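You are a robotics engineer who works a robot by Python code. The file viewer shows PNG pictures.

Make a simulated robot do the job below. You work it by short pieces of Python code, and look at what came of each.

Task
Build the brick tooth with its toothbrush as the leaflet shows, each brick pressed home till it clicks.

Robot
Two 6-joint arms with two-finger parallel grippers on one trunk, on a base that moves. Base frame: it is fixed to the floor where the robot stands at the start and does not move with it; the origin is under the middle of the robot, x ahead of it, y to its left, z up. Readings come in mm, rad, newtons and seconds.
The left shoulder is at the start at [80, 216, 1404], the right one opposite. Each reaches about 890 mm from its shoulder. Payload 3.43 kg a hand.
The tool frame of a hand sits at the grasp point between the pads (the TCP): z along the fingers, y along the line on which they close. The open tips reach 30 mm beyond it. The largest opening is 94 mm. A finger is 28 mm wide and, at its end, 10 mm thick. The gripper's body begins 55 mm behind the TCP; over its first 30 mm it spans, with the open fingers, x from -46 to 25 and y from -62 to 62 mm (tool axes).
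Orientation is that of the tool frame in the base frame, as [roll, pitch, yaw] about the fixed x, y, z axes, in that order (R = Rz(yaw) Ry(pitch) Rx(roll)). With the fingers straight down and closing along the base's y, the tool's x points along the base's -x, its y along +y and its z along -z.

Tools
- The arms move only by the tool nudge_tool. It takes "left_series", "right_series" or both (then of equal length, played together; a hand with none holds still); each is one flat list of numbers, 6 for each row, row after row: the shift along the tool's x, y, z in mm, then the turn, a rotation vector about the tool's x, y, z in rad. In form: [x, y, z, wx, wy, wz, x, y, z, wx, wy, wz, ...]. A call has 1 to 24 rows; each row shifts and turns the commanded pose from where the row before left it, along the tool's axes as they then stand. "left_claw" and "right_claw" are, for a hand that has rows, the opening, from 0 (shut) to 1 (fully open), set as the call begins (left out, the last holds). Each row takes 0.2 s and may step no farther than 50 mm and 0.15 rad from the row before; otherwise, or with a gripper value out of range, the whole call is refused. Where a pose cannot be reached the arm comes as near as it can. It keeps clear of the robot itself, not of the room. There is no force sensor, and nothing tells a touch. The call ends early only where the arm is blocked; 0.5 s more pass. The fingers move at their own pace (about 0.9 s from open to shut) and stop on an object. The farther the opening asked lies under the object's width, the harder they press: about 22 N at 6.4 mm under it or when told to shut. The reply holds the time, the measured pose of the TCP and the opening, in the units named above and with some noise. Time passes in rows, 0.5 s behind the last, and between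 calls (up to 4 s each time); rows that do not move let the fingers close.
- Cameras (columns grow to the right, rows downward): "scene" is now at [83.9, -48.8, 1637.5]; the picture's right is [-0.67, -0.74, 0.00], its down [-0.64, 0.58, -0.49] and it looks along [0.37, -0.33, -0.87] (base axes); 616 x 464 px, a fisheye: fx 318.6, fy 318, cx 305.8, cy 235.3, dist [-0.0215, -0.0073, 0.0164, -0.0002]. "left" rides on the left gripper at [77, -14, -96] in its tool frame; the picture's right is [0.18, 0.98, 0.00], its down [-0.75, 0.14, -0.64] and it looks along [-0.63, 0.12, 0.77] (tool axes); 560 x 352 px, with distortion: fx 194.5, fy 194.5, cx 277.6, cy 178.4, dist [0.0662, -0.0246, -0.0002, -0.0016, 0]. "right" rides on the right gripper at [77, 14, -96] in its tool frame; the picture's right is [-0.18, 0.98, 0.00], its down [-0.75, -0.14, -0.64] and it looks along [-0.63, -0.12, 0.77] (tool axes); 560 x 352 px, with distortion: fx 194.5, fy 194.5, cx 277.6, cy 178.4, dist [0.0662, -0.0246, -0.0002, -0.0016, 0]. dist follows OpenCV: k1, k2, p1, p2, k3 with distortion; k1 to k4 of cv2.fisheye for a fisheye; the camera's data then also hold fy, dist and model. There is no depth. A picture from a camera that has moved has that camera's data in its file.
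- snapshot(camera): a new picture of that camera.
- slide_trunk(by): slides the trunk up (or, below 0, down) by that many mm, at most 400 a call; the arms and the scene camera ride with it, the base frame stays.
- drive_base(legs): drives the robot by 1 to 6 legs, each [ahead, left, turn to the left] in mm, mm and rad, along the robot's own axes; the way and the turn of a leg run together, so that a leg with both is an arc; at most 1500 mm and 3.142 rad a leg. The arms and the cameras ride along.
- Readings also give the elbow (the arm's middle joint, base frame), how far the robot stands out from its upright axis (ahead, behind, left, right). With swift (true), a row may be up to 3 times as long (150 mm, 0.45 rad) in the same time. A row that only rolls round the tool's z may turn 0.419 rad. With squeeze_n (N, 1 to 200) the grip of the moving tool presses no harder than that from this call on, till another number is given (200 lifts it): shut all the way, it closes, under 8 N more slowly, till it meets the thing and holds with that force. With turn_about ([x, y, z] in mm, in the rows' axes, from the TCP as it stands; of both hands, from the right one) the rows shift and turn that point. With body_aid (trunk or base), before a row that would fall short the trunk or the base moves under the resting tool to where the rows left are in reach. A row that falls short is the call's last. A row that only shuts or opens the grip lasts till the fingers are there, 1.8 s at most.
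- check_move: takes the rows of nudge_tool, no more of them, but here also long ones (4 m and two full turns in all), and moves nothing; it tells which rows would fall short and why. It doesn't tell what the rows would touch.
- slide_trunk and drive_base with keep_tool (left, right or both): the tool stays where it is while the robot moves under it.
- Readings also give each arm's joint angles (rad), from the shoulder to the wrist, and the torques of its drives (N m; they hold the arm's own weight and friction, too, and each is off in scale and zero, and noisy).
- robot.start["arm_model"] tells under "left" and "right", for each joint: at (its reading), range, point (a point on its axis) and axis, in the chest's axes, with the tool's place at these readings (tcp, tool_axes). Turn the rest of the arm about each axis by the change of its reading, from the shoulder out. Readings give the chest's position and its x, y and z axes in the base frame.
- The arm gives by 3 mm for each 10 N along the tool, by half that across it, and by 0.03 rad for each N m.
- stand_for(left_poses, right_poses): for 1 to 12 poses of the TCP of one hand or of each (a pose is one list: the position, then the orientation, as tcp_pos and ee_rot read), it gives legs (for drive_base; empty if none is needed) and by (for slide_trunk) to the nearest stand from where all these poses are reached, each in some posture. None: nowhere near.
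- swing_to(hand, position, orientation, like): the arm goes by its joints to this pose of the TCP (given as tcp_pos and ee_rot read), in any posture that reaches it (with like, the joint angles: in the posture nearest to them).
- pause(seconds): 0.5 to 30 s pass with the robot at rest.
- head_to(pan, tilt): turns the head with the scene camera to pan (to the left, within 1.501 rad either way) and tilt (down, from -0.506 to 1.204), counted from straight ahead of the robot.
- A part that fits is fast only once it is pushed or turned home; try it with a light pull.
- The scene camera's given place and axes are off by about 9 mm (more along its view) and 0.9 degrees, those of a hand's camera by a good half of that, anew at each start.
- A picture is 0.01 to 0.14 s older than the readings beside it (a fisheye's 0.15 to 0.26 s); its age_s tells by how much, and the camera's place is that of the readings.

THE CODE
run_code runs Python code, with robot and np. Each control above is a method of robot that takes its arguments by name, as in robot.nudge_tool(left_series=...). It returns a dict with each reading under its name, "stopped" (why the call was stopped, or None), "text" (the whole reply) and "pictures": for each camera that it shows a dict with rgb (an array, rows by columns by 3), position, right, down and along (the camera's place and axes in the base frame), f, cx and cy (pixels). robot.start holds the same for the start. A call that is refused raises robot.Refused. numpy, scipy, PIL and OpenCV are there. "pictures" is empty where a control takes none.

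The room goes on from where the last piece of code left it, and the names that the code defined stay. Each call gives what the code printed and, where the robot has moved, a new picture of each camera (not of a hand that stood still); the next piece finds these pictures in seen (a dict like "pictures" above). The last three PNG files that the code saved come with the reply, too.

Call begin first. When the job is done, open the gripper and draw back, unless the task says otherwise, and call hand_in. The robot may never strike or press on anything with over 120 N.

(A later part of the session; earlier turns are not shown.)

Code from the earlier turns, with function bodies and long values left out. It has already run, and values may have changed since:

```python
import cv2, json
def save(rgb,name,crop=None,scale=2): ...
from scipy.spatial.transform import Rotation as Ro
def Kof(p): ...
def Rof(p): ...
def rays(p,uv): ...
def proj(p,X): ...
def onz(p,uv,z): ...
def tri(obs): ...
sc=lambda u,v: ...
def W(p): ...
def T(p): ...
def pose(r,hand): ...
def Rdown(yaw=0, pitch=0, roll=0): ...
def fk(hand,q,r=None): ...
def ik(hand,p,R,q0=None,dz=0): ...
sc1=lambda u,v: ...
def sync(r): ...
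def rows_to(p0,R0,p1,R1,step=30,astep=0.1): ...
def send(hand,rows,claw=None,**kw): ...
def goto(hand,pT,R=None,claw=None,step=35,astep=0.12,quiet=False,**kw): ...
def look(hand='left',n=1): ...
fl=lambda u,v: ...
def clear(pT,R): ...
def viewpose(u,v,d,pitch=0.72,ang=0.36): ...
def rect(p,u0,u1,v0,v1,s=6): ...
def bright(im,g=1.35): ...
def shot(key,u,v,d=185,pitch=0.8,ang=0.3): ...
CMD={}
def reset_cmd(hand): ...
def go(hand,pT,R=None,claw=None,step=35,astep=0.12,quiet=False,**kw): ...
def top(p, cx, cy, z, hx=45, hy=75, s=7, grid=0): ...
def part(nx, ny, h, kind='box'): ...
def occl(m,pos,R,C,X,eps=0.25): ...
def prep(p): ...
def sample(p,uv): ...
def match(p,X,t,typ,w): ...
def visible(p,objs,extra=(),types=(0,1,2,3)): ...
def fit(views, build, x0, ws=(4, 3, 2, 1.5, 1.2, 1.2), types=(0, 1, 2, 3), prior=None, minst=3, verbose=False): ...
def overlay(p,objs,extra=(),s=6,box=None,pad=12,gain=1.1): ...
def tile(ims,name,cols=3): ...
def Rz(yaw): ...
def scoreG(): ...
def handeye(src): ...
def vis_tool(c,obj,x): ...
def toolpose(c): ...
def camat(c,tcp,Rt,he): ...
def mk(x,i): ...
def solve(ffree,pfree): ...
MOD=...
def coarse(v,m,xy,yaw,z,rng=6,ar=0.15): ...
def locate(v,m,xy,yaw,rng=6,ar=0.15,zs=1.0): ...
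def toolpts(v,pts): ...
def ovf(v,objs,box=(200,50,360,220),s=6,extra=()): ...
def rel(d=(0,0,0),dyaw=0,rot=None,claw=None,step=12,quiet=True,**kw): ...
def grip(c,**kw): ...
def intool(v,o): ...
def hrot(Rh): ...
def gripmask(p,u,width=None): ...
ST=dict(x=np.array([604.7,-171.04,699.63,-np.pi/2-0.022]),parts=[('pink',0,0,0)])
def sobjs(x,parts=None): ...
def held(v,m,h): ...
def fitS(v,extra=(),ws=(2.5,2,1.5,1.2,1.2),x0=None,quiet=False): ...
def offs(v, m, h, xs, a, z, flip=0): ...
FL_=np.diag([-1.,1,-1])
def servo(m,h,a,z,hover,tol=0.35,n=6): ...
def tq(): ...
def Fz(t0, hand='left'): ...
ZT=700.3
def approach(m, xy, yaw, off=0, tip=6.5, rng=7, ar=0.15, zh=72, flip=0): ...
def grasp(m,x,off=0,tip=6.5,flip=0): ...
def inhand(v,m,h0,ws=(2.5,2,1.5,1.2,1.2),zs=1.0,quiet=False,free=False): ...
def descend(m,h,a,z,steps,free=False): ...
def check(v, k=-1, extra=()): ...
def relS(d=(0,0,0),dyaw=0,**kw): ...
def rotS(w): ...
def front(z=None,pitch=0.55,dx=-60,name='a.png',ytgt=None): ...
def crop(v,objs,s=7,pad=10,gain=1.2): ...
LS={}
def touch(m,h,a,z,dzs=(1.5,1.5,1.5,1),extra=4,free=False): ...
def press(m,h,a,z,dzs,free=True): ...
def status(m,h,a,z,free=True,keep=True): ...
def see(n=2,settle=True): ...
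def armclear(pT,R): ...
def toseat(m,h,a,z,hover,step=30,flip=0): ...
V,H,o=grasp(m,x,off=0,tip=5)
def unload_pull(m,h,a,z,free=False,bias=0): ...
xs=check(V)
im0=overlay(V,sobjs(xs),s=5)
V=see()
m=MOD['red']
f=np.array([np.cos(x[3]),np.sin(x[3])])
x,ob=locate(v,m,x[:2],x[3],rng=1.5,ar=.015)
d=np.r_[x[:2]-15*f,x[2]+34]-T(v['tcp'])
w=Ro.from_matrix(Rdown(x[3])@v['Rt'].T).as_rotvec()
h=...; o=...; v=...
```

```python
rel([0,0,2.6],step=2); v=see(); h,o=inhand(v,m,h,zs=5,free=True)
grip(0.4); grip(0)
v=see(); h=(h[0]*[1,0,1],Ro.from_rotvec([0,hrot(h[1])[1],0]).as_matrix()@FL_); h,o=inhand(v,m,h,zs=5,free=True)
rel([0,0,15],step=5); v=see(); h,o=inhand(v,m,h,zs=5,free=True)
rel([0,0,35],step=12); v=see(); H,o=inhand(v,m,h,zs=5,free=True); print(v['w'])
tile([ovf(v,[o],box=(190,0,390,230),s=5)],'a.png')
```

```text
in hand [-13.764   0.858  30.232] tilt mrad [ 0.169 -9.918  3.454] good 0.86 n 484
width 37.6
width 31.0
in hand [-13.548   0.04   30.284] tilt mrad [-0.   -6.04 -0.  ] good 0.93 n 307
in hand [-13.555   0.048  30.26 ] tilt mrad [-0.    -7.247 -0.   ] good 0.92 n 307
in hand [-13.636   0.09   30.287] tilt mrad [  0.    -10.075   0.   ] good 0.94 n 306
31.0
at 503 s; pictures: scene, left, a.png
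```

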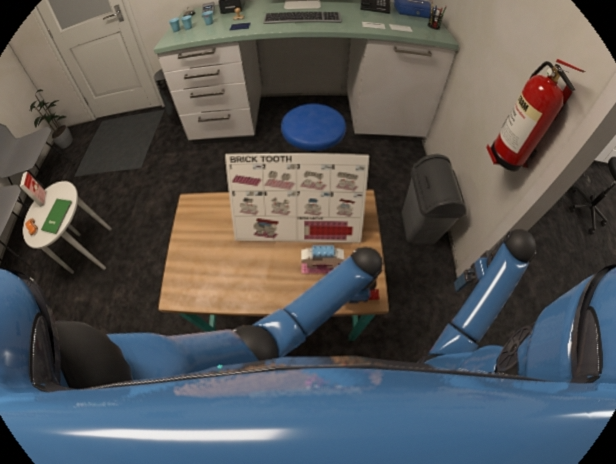

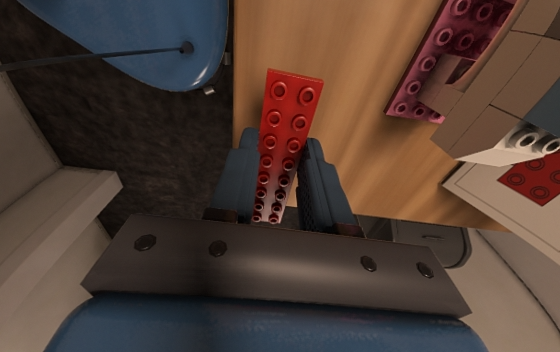

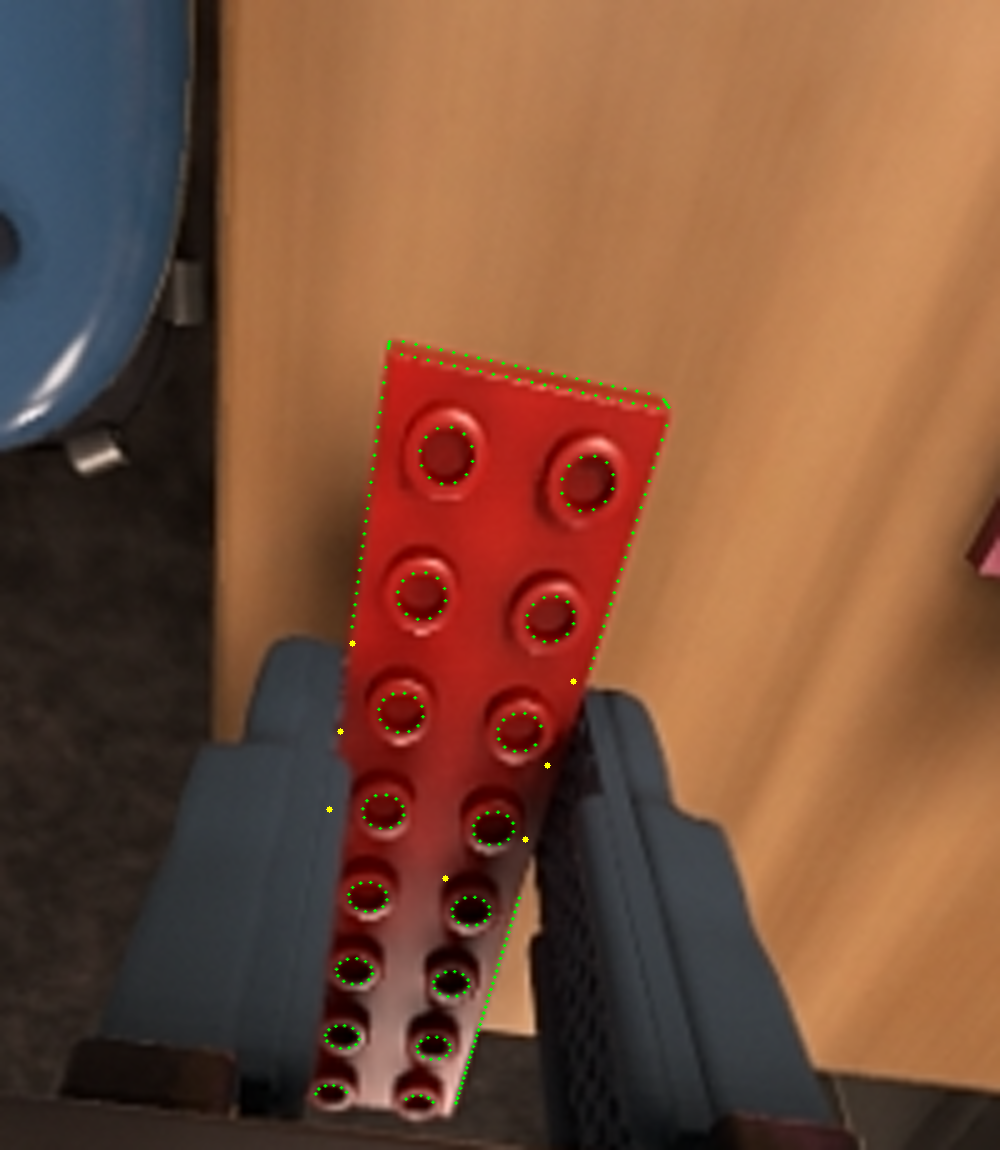

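```python
H=(np.array([-13.55,0.05,30.27]),Ro.from_rotvec([0,-0.005,0]).as_matrix()@FL_)
go('left',[485,-250,865],quiet=True)
toseat(m,H,16,102.4,30); V,xs,H,o=status(m,H,16,102.4,free=False)
toseat(m,H,16,102.4,12,step=10)
V,xs,e,er=servo(m,H,16,102.4,7,tol=0.4,n=4)
h2,o=inhand(V,m,H,free=True)
tile([ovf(V,sobjs(xs)+[o],box=(190,0,390,230),s=5)],'a.png')
```

```text
left at [ 605.518 -178.081  862.1  ] err [ 1.2   -2.538 -0.47 ] rot err [-0.908  5.608  1.404] w 31.0
err [ 2.1   1.5  29.01] rot [-10.  -8.   0.] hand [-13.75   0.14  30.59] -5.0 plate [ 604.1 -173.2  699.5] [-16.   1.  -5.] 0.88 cmd-meas [-0.7  2.5  1.4]
left at [ 604.247 -177.808  843.3  ] err [ 0.254 -2.207 -1.27 ] rot err [-0.904  5.609 -1.314] w 31.0
struct [ 604.385 -172.713  700.112] yaw -14.1 {'n': 358, 'good': 0.9162011173184358, 'med': 0.140425954375141, 'bias3': 0.06579967031913211}
 err [ 2.102 -0.464 11.53 ] rot [ -6.045 -11.293  -1.721] good 0.92 n 358
 err [ 0.028 -0.147  7.913] rot [ 2.844 -5.31  -1.405] good 0.92 n 333
in hand [-13.734   0.11   30.403] tilt mrad [  0.    -10.202  -0.   ] good 0.87 n 307
at 509 s; pictures: scene, left, a.png
```

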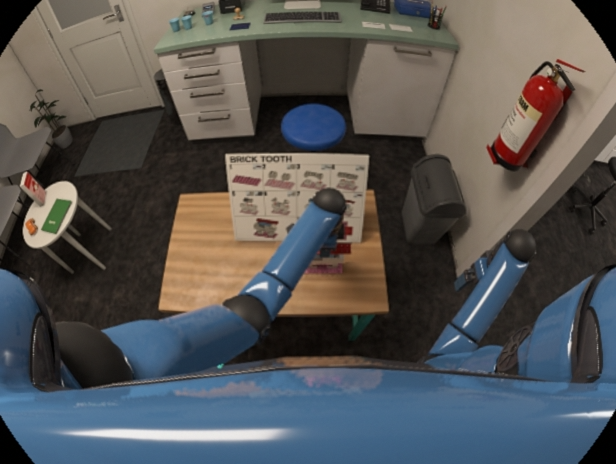

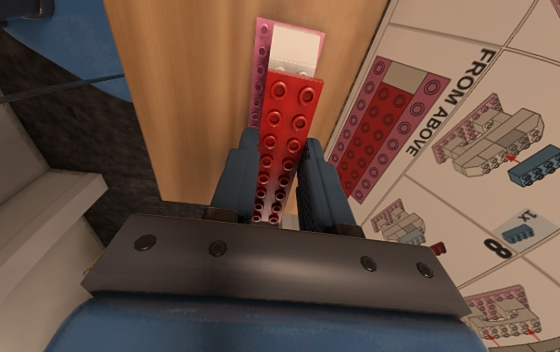

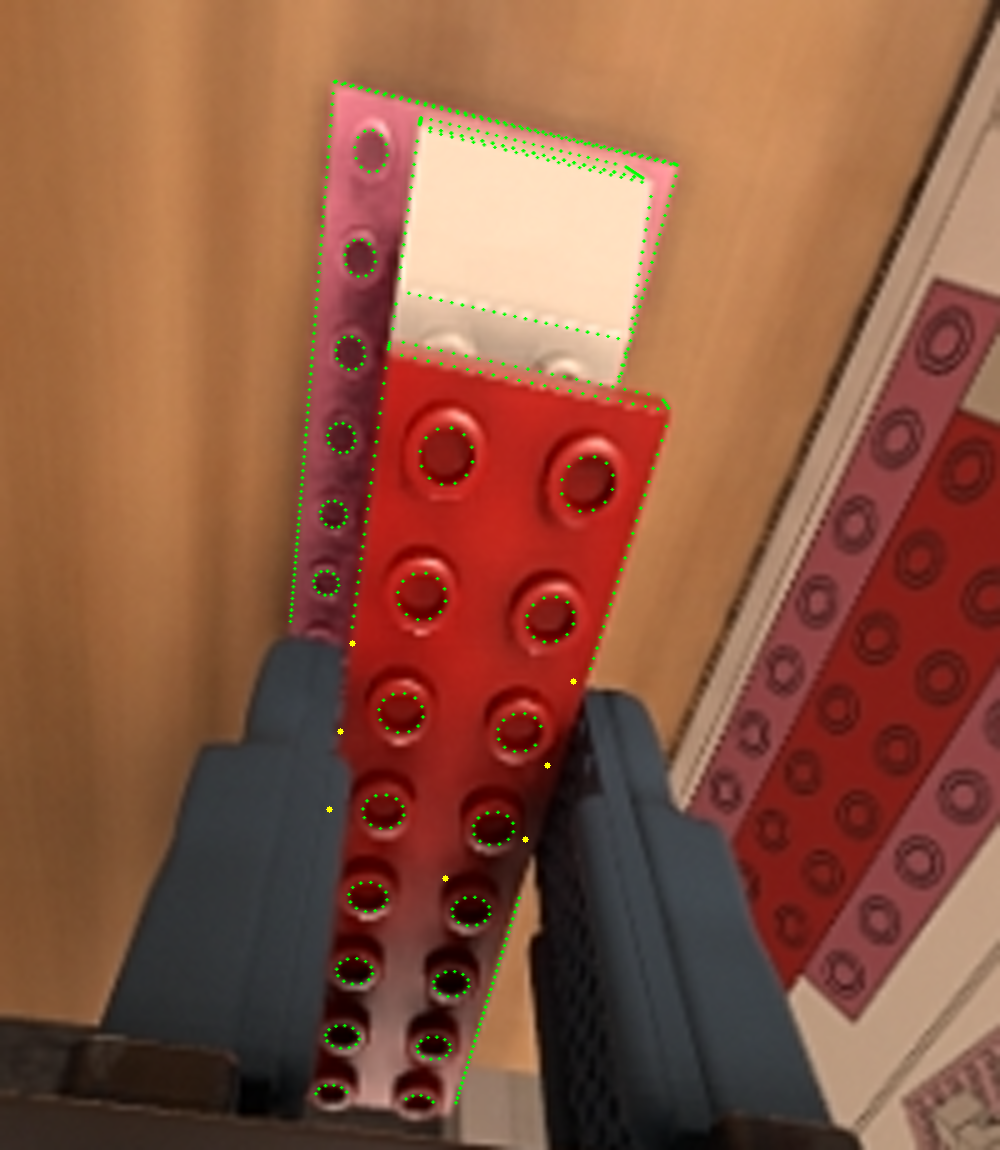

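```python
V,xs,H2,o=touch(m,H,16,102.4,dzs=(1.5,1.5,1.5,1,1),extra=1)
```

```text
err [ 0.06 -0.17  7.88] rot [ 3. -5. -2.] hand [-13.68   0.09  30.45] -5.0 plate [ 605.2 -171.6  700. ] [-14.   9.  -4.] 0.92 cmd-meas [-0.4  1.3  0. ]
err [ 3.57 -0.47  4.21] rot [ 1. 38. -2.] hand [-13.73   0.12  30.53] -5.0 plate [ 605.  -172.8  700.5] [-15. -35.   4.] 0.88 cmd-meas [0.2 1.2 1. ]
err [-1.7   0.09  3.44] rot [ 1. 24. -1.] hand [-13.63   0.07  30.37] -5.0 plate [ 604.9 -173.8  699.7] [-15. -20.   0.] 0.90 cmd-meas [0.3 2.2 1.3]
err [-2.99  0.18  4.19] rot [ 3. -6. -1.] hand [-13.63   0.06  30.36] -5.0 plate [ 604.5 -173.2  699.1] [-16.   6.  -4.] 0.97 cmd-meas [0.6 1.3 0.1]
err [ 3.63 -0.2   1.5 ] rot [ 2. 36. -2.] hand [-13.75   0.11  30.54] -5.0 plate [ 605.5 -174.3  701.8] [-15. -34.   3.] 0.88 cmd-meas [-0.2  1.8 -1.6]
err [-1.46 -0.39  1.65] rot [ 5. 18. -2.] hand [-13.74   0.11  30.53] -5.0 plate [ 605.9 -174.1  700.7] [-16. -15.  -0.] 0.58 cmd-meas [-0.2  2.1 -1.3]
err [-1.52 -0.28  2.07] rot [ 4. 17. -1.] hand [-13.74   0.11  30.53] -5.0 plate [ 605.8 -174.1  700.4] [-16. -14.  -1.] 0.56 cmd-meas [ 0.3  0.7 -1.3]
at 516 s; pictures: scene, left
```

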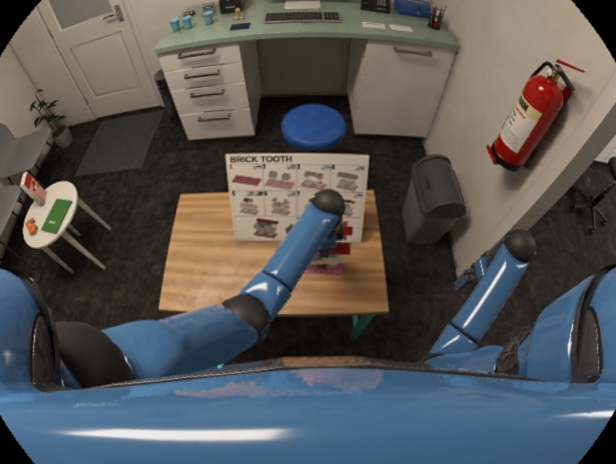

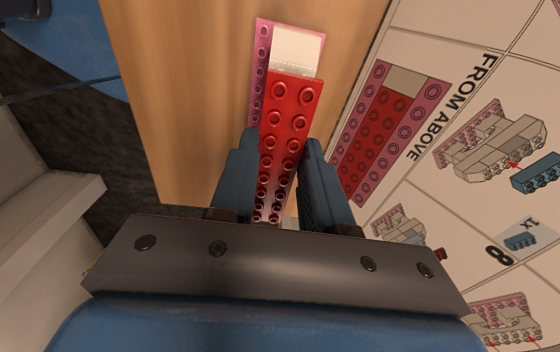

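```python
rel([0,0,6],step=2)
def fitS(v,extra=(),ws=(2.5,2,1.5,1.2,1.2),x0=None,quiet=False):
    x0=ST['x'] if x0 is None else x0
    b=lambda x,i:(v,sobjs(np.r_[x,0,0]),list(extra))
    x,info=fit([v],b,x0[:4],ws=ws,types=(0,1,3),prior=lambda x:np.r_[(x[2]-699.8)/1.0*0.3])
    if not quiet: print('struct',x[:3],'yaw %.1f'%((x[3]+np.pi/2)*1000),info)
    return np.r_[x,0,0],info
V=see(n=3)
for dy in(-2,-1,0,1,2):
    xs,info=fitS(V,[held(V,m,H)],x0=np.r_[605,-173+dy,699.8,-np.pi/2-0.015]); print(offs(V,m,H,xs,16,102.4)[:2])
h2,o=inhand(V,m,H,free=True)
tile([ovf(V,sobjs(xs)+[o],box=(230,0,350,150),s=8),cv2.resize(V['rgb'].astype(np.float32)[0:150,230:350],None,fx=8,fy=8,interpolation=cv2.INTER_CUBIC).clip(0,255).astype(np.uint8)],'a.png')
```

```text
struct [ 605.572 -174.16   703.383] yaw -14.6 {'n': 320, 'good': 0.51875, 'med': 0.1418267511233569, 'bias3': -0.3384905376576701}
(array([-2.748, -0.3  ,  2.445]), array([ 0.004,  0.004, -0.001]))
struct [ 605.041 -174.516  694.653] yaw -21.1 {'n': 339, 'good': 0.5752212389380531, 'med': 0.20514177868404834, 'bias3': 0.1083524140105929}
(array([-3.114,  0.309, 11.176]), array([0.004, 0.004, 0.005]))
struct [ 605.566 -171.047  702.37 ] yaw -16.8 {'n': 327, 'good': 0.8715596330275229, 'med': 0.21099238121745795, 'bias3': 0.18610500365992}
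(array([ 0.364, -0.214,  3.459]), array([0.004, 0.004, 0.001]))
struct [ 605.567 -171.048  702.382] yaw -16.8 {'n': 327, 'good': 0.8654434250764526, 'med': 0.21375386276459502, 'bias3': 0.1869877772659029}
(array([ 0.364, -0.214,  3.446]), array([0.004, 0.004, 0.001]))
struct [ 605.567 -171.048  702.37 ] yaw -16.8 {'n': 327, 'good': 0.8685015290519877, 'med': 0.21411842247015872, 'bias3': 0.18355578649229948}
(array([ 0.364, -0.214,  3.459]), array([0.004, 0.004, 0.001]))
in hand [-13.796   0.124  30.462] tilt mrad [ -0.    -10.998   0.   ] good 0.89 n 306
at 518 s; pictures: scene, left, a.png
```

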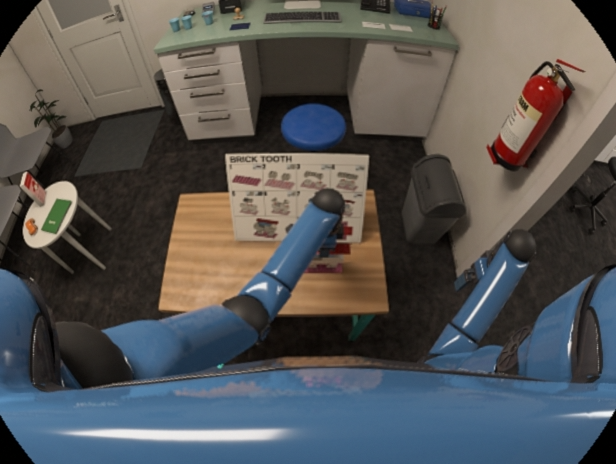

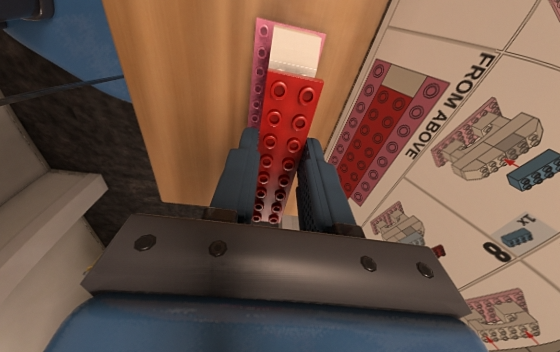

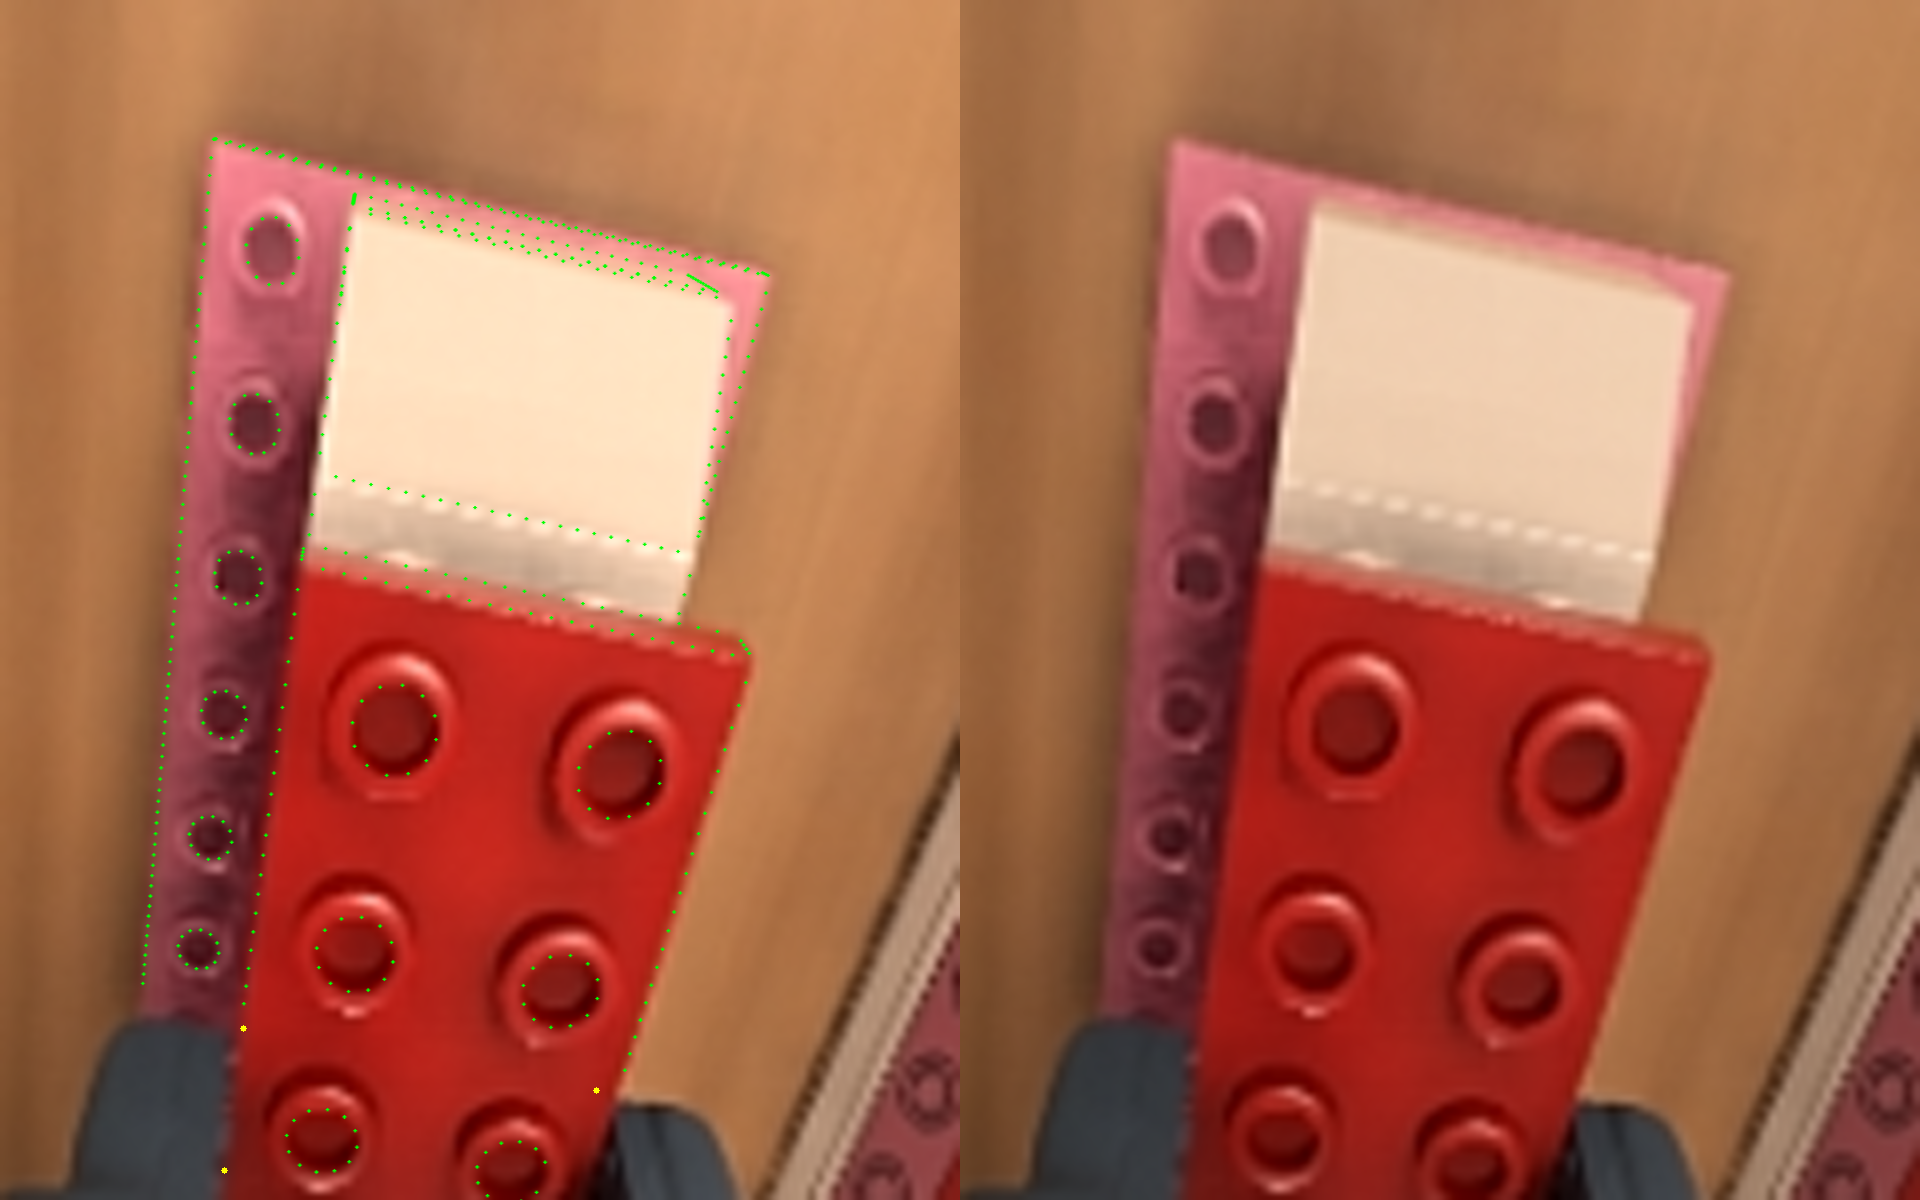

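```python
ST['x']=np.r_[xs[:2],699.9,xs[3]]
_fitS=fitS
def fitS(v,extra=(),ws=(2,1.5,1.2,1.2),x0=None,quiet=False):
    x0=ST['x'] if x0 is None else x0
    R=[_fitS(v,extra,ws,x0+np.array([0,dy,dz,0]),True) for dy,dz in((0,0),(1.2,0),(-1.2,0),(0,2))]
    x,info=max(R,key=lambda r:r[1]['good'])
    if not quiet: print('struct',x,info)
    return x,info
V,xs,H2,o=press(m,H,16,102.4,[3,3,3,2.5,2.5],free=False)
tile([ovf(V,sobjs(xs)+[o],box=(190,0,390,230),s=5)],'a.png')
```

```text
err [ 0.26 -0.25  3.58] rot [4. 3. 0.] hand [-13.74   0.11  30.54] -5.0 plate [ 605.1 -171.4  701. ] [-16.   0.   0.] 0.89 cmd-meas [ 0.5  1.3 -0.3]
err [ 0.2  -0.57  3.73] rot [ 8.  3. -2.] hand [-13.74   0.11  30.54] -5.0 plate [ 605.4 -171.   699.3] [-14.   0.   0.] 0.91 cmd-meas [ 0.6  0.8 -1.7]
err [ 0.18 -0.49  3.5 ] rot [10.  2. -2.] hand [-13.74   0.11  30.52] -5.0 plate [ 605.4 -171.   699.3] [-15.   0.   0.] 0.89 cmd-meas [ 0.6  0.8 -4.5]
err [ 0.24 -0.37  3.28] rot [10.  4. -0.] hand [-13.72   0.09  30.5 ] -5.0 plate [ 605.2 -171.1  699.7] [-15.   0.   0.] 0.90 cmd-meas [ 0.7  1.  -7.2]
err [ 0.18 -0.41  0.81] rot [10.  5. -1.] hand [-13.71   0.09  30.49] -5.0 plate [ 606.  -171.2  698.9] [-15.   0.   0.] 0.90 cmd-meas [-0.1  1.1 -6.4]
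at 523 s; pictures: scene, left, a.png
```

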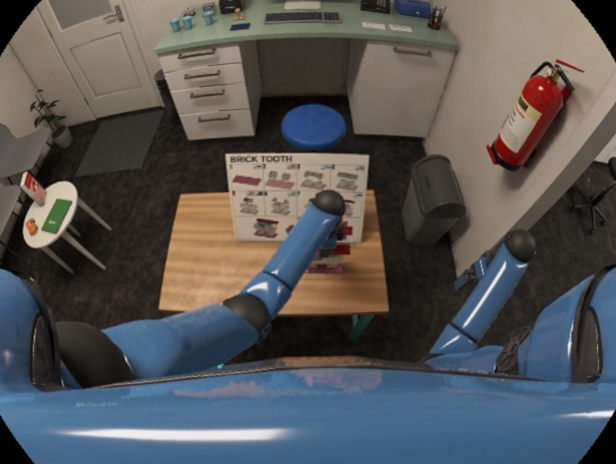

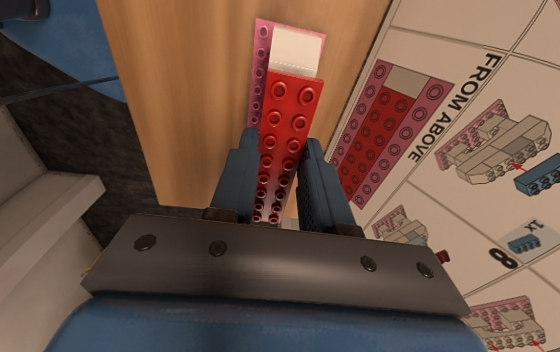

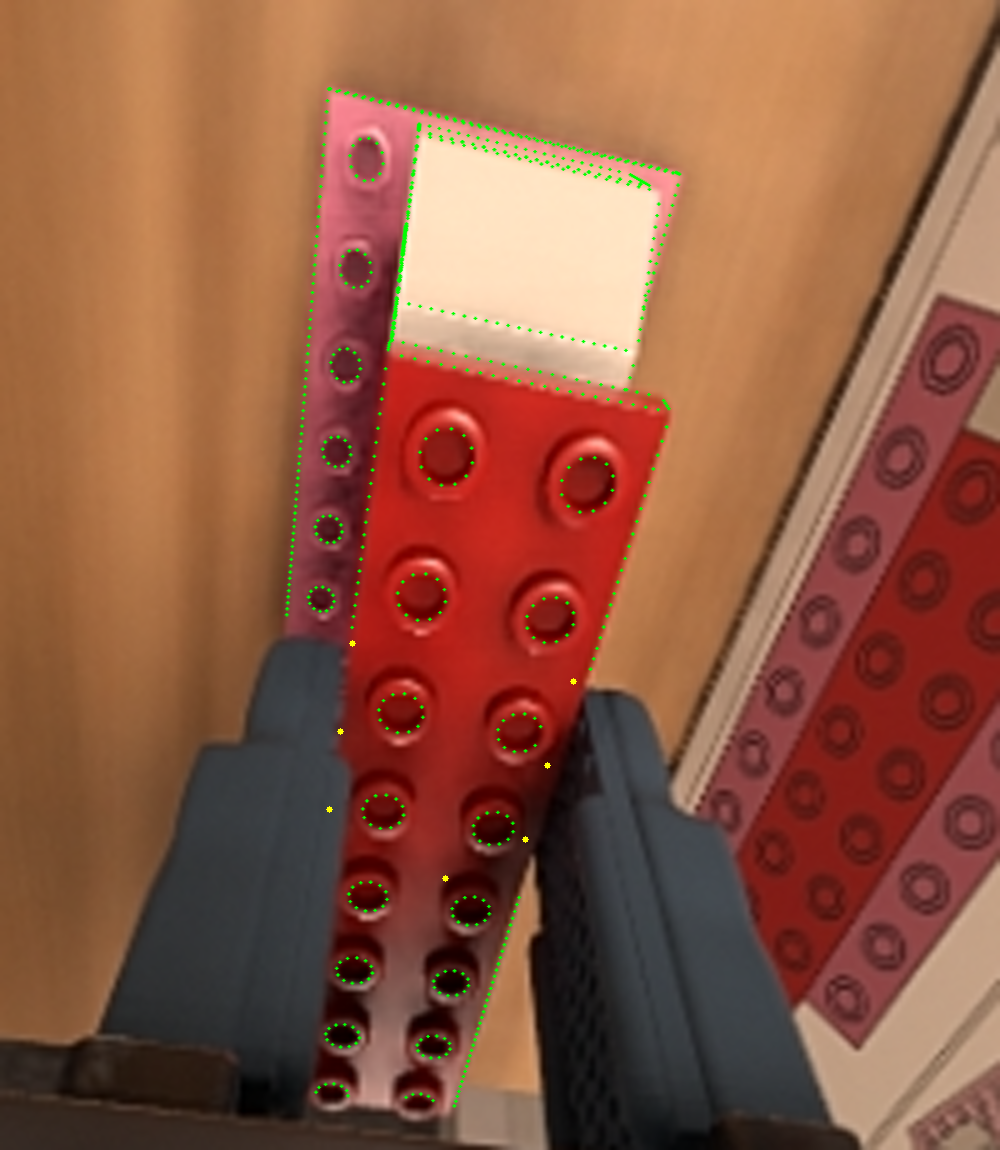

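```python
V,xs,H2,o=press(m,H,16,102.4,[2.5,2],free=False)
assert LS['e'][2]<1.1
v=see(); d=T(v['tcp'])-T(CMD['left'][0]); print(d)
rel([0,0,d[2]-0.8],step=3); grip(0.5); rel([0,0,40],step=15)
ST['parts'].append(('red',16,102.4,0))
V=see(); xs,info=fitS(V); ST['x']=np.r_[xs[:2],699.9,xs[3]]; VT=V
go('left',[500,-180,880],Rdown(0,0.5),claw=1,quiet=True)
go('left',[505,-180,815],Rdown(0,0.75),quiet=True)
V=see(n=3); xs,info=_fitS(V,ws=(4,3,2,1.5,1.2))
tile([crop(V,sobjs(xs),s=8,gain=1.4)],'a.png',cols=1)
tile([overlay(V,sobjs(xs),s=8,gain=1.4)[::-1,::-1]],'b.png',cols=1)
```

```text
err [ 0.25 -0.36  0.47] rot [ 9.  2. -1.] hand [-13.72   0.09  30.49] -5.0 plate [ 605.8 -171.7  699.3] [-14.   0.   0.] 0.90 cmd-meas [ 0.1  1.5 -9. ]
err [ 0.25 -0.32  0.34] rot [ 9.  2. -0.] hand [-13.73   0.09  30.48] -5.0 plate [ 605.7 -171.6  699.1] [-15.   0.   0.] 0.90 cmd-meas [  0.1   1.4 -10.7]
[-0.074 -1.426 10.679]
width 46.8
struct [ 604.112 -172.484  699.103   -1.589    0.       0.   ] {'n': 776, 'good': 0.9201030927835051, 'med': 0.17661908521920433, 'bias3': 0.07697091140656039}
struct [ 603.937 -172.064  700.445] yaw -12.5 {'n': 1313, 'good': 0.7037319116527038, 'med': 0.29195419089838237, 'bias3': 0.399603848374403}
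at 534 s; pictures: scene, left, a.png, b.png
```

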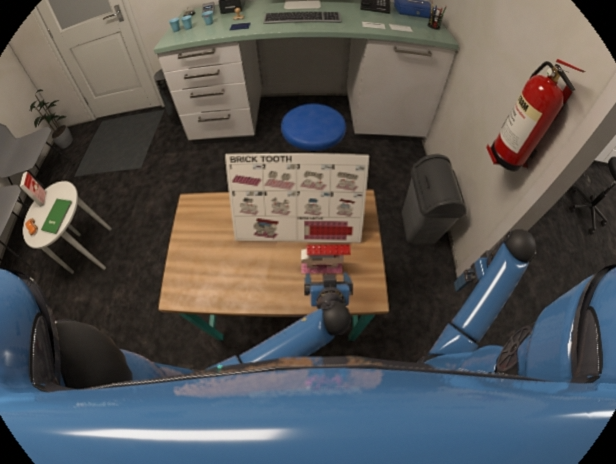

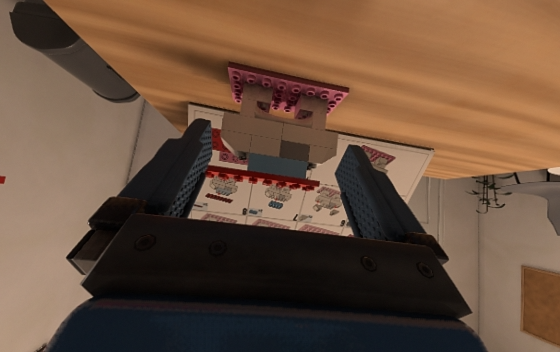

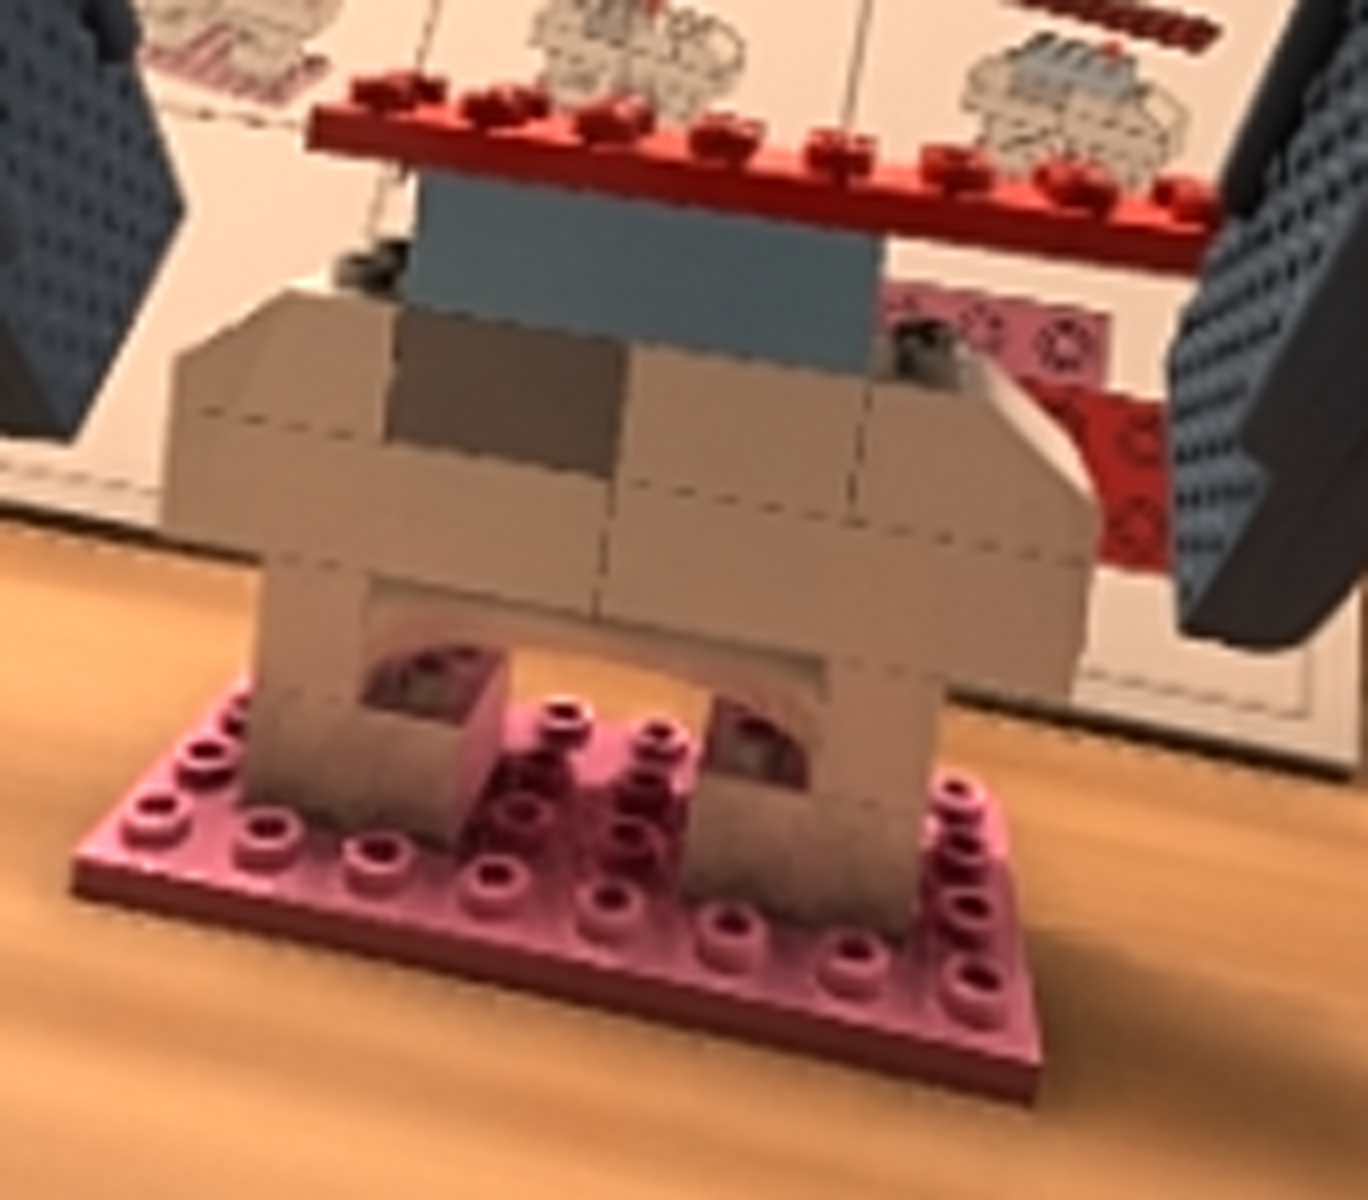

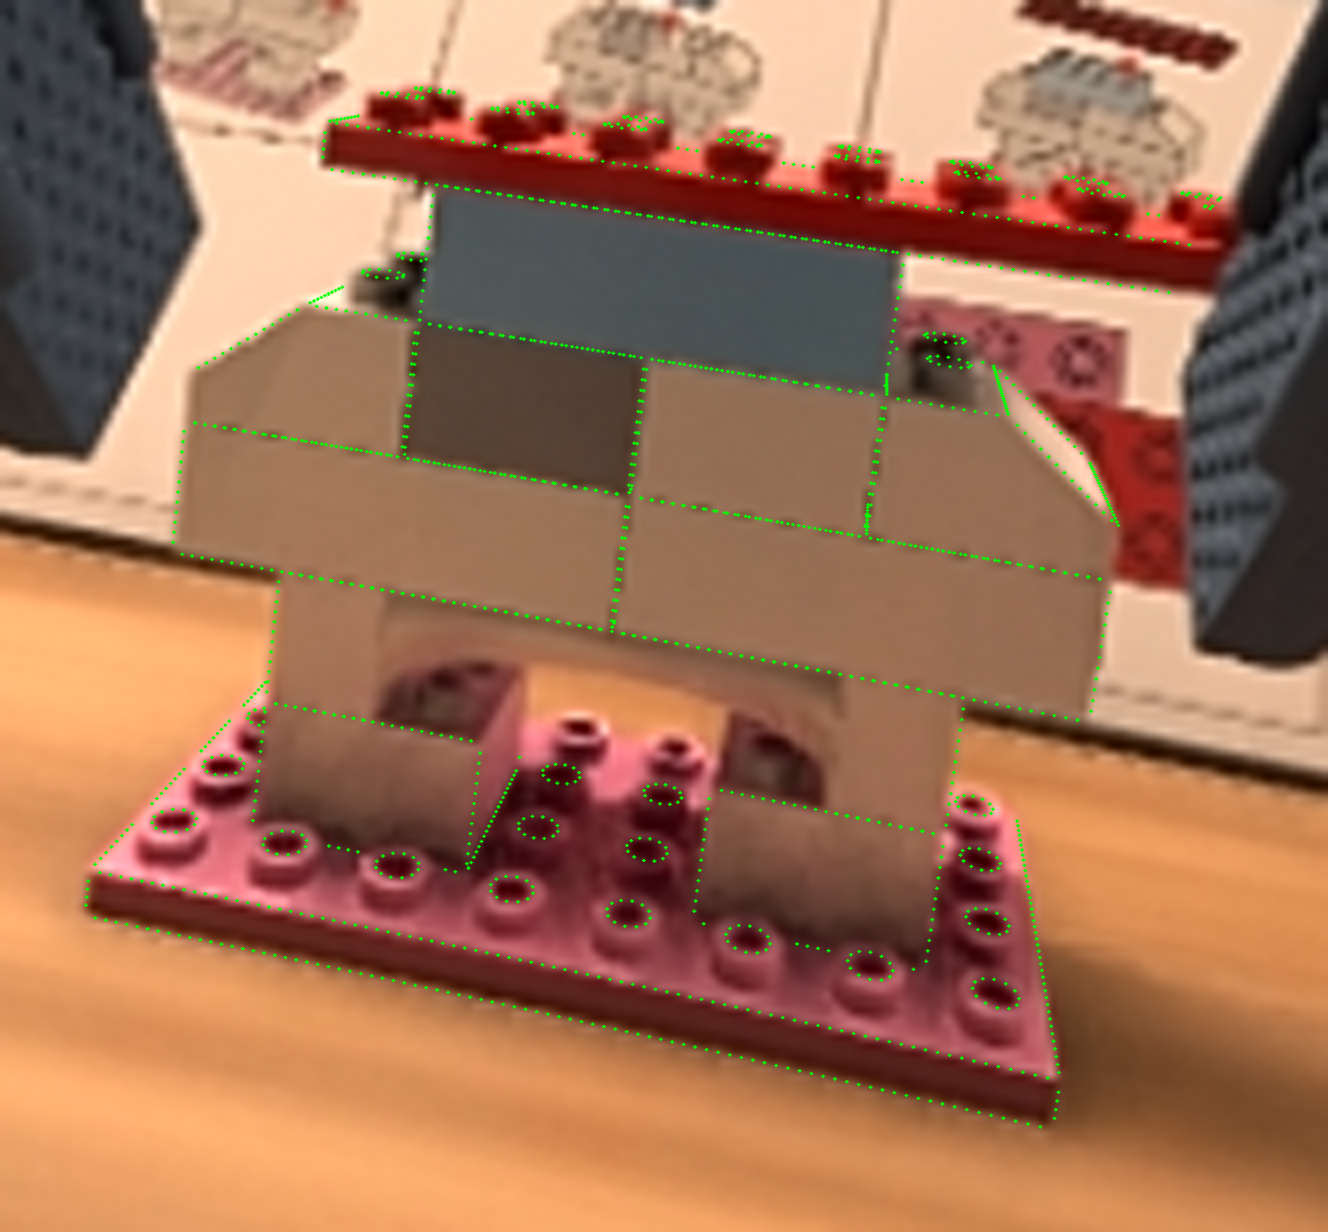

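```python
go('left',[440,-150,880],Rdown(0,0.6),quiet=True)
go('left',[420,80,930],Rdown(0,0.3),claw=1)
r=sync(robot.pause(seconds=2))
print(r['left_gripper_width'],r['right_gripper_width'])
p=robot.snapshot(camera='scene')['pictures']['scene']
save(p['rgb'],'a.png',(150,135,410,330),5)
```

```text
left at [420.42   79.129 928.5  ] err [ 0.42  -0.871 -1.5  ] rot err [-1.523 -2.999 -2.066] w 94.0
94.0 93.9
at 539 s; pictures: scene, left, a.png
```

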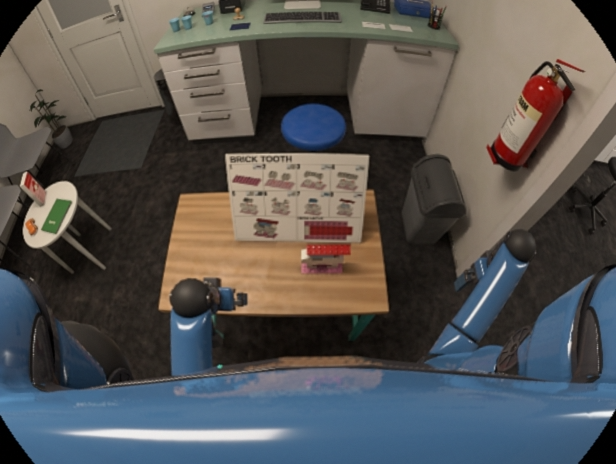

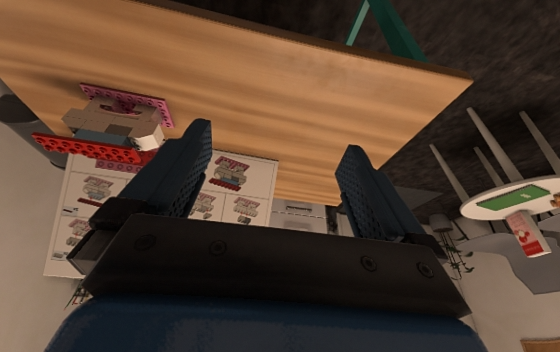

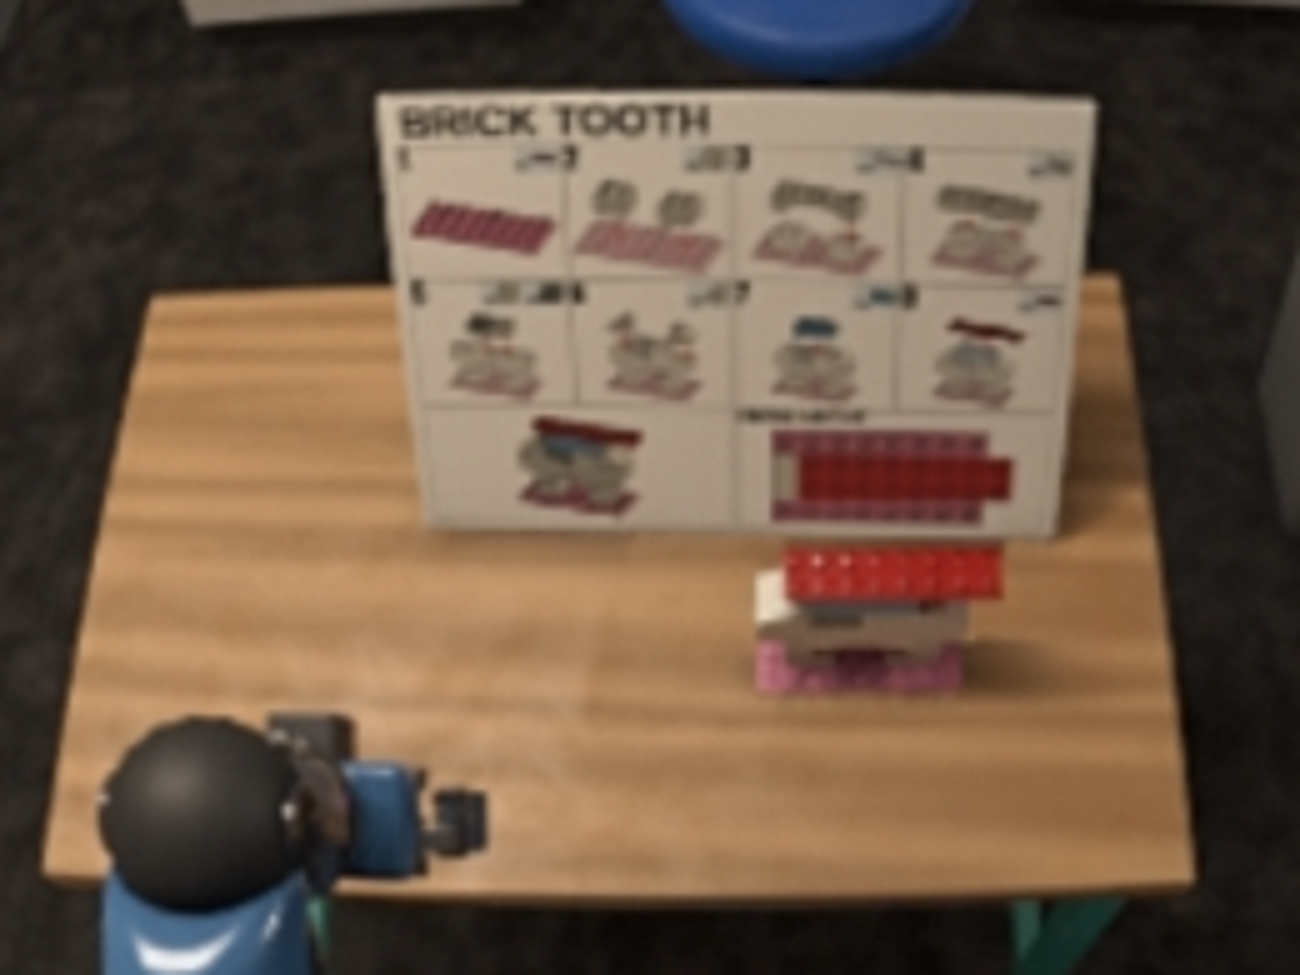

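Request:
hand_in()

```text
Handed in.
```

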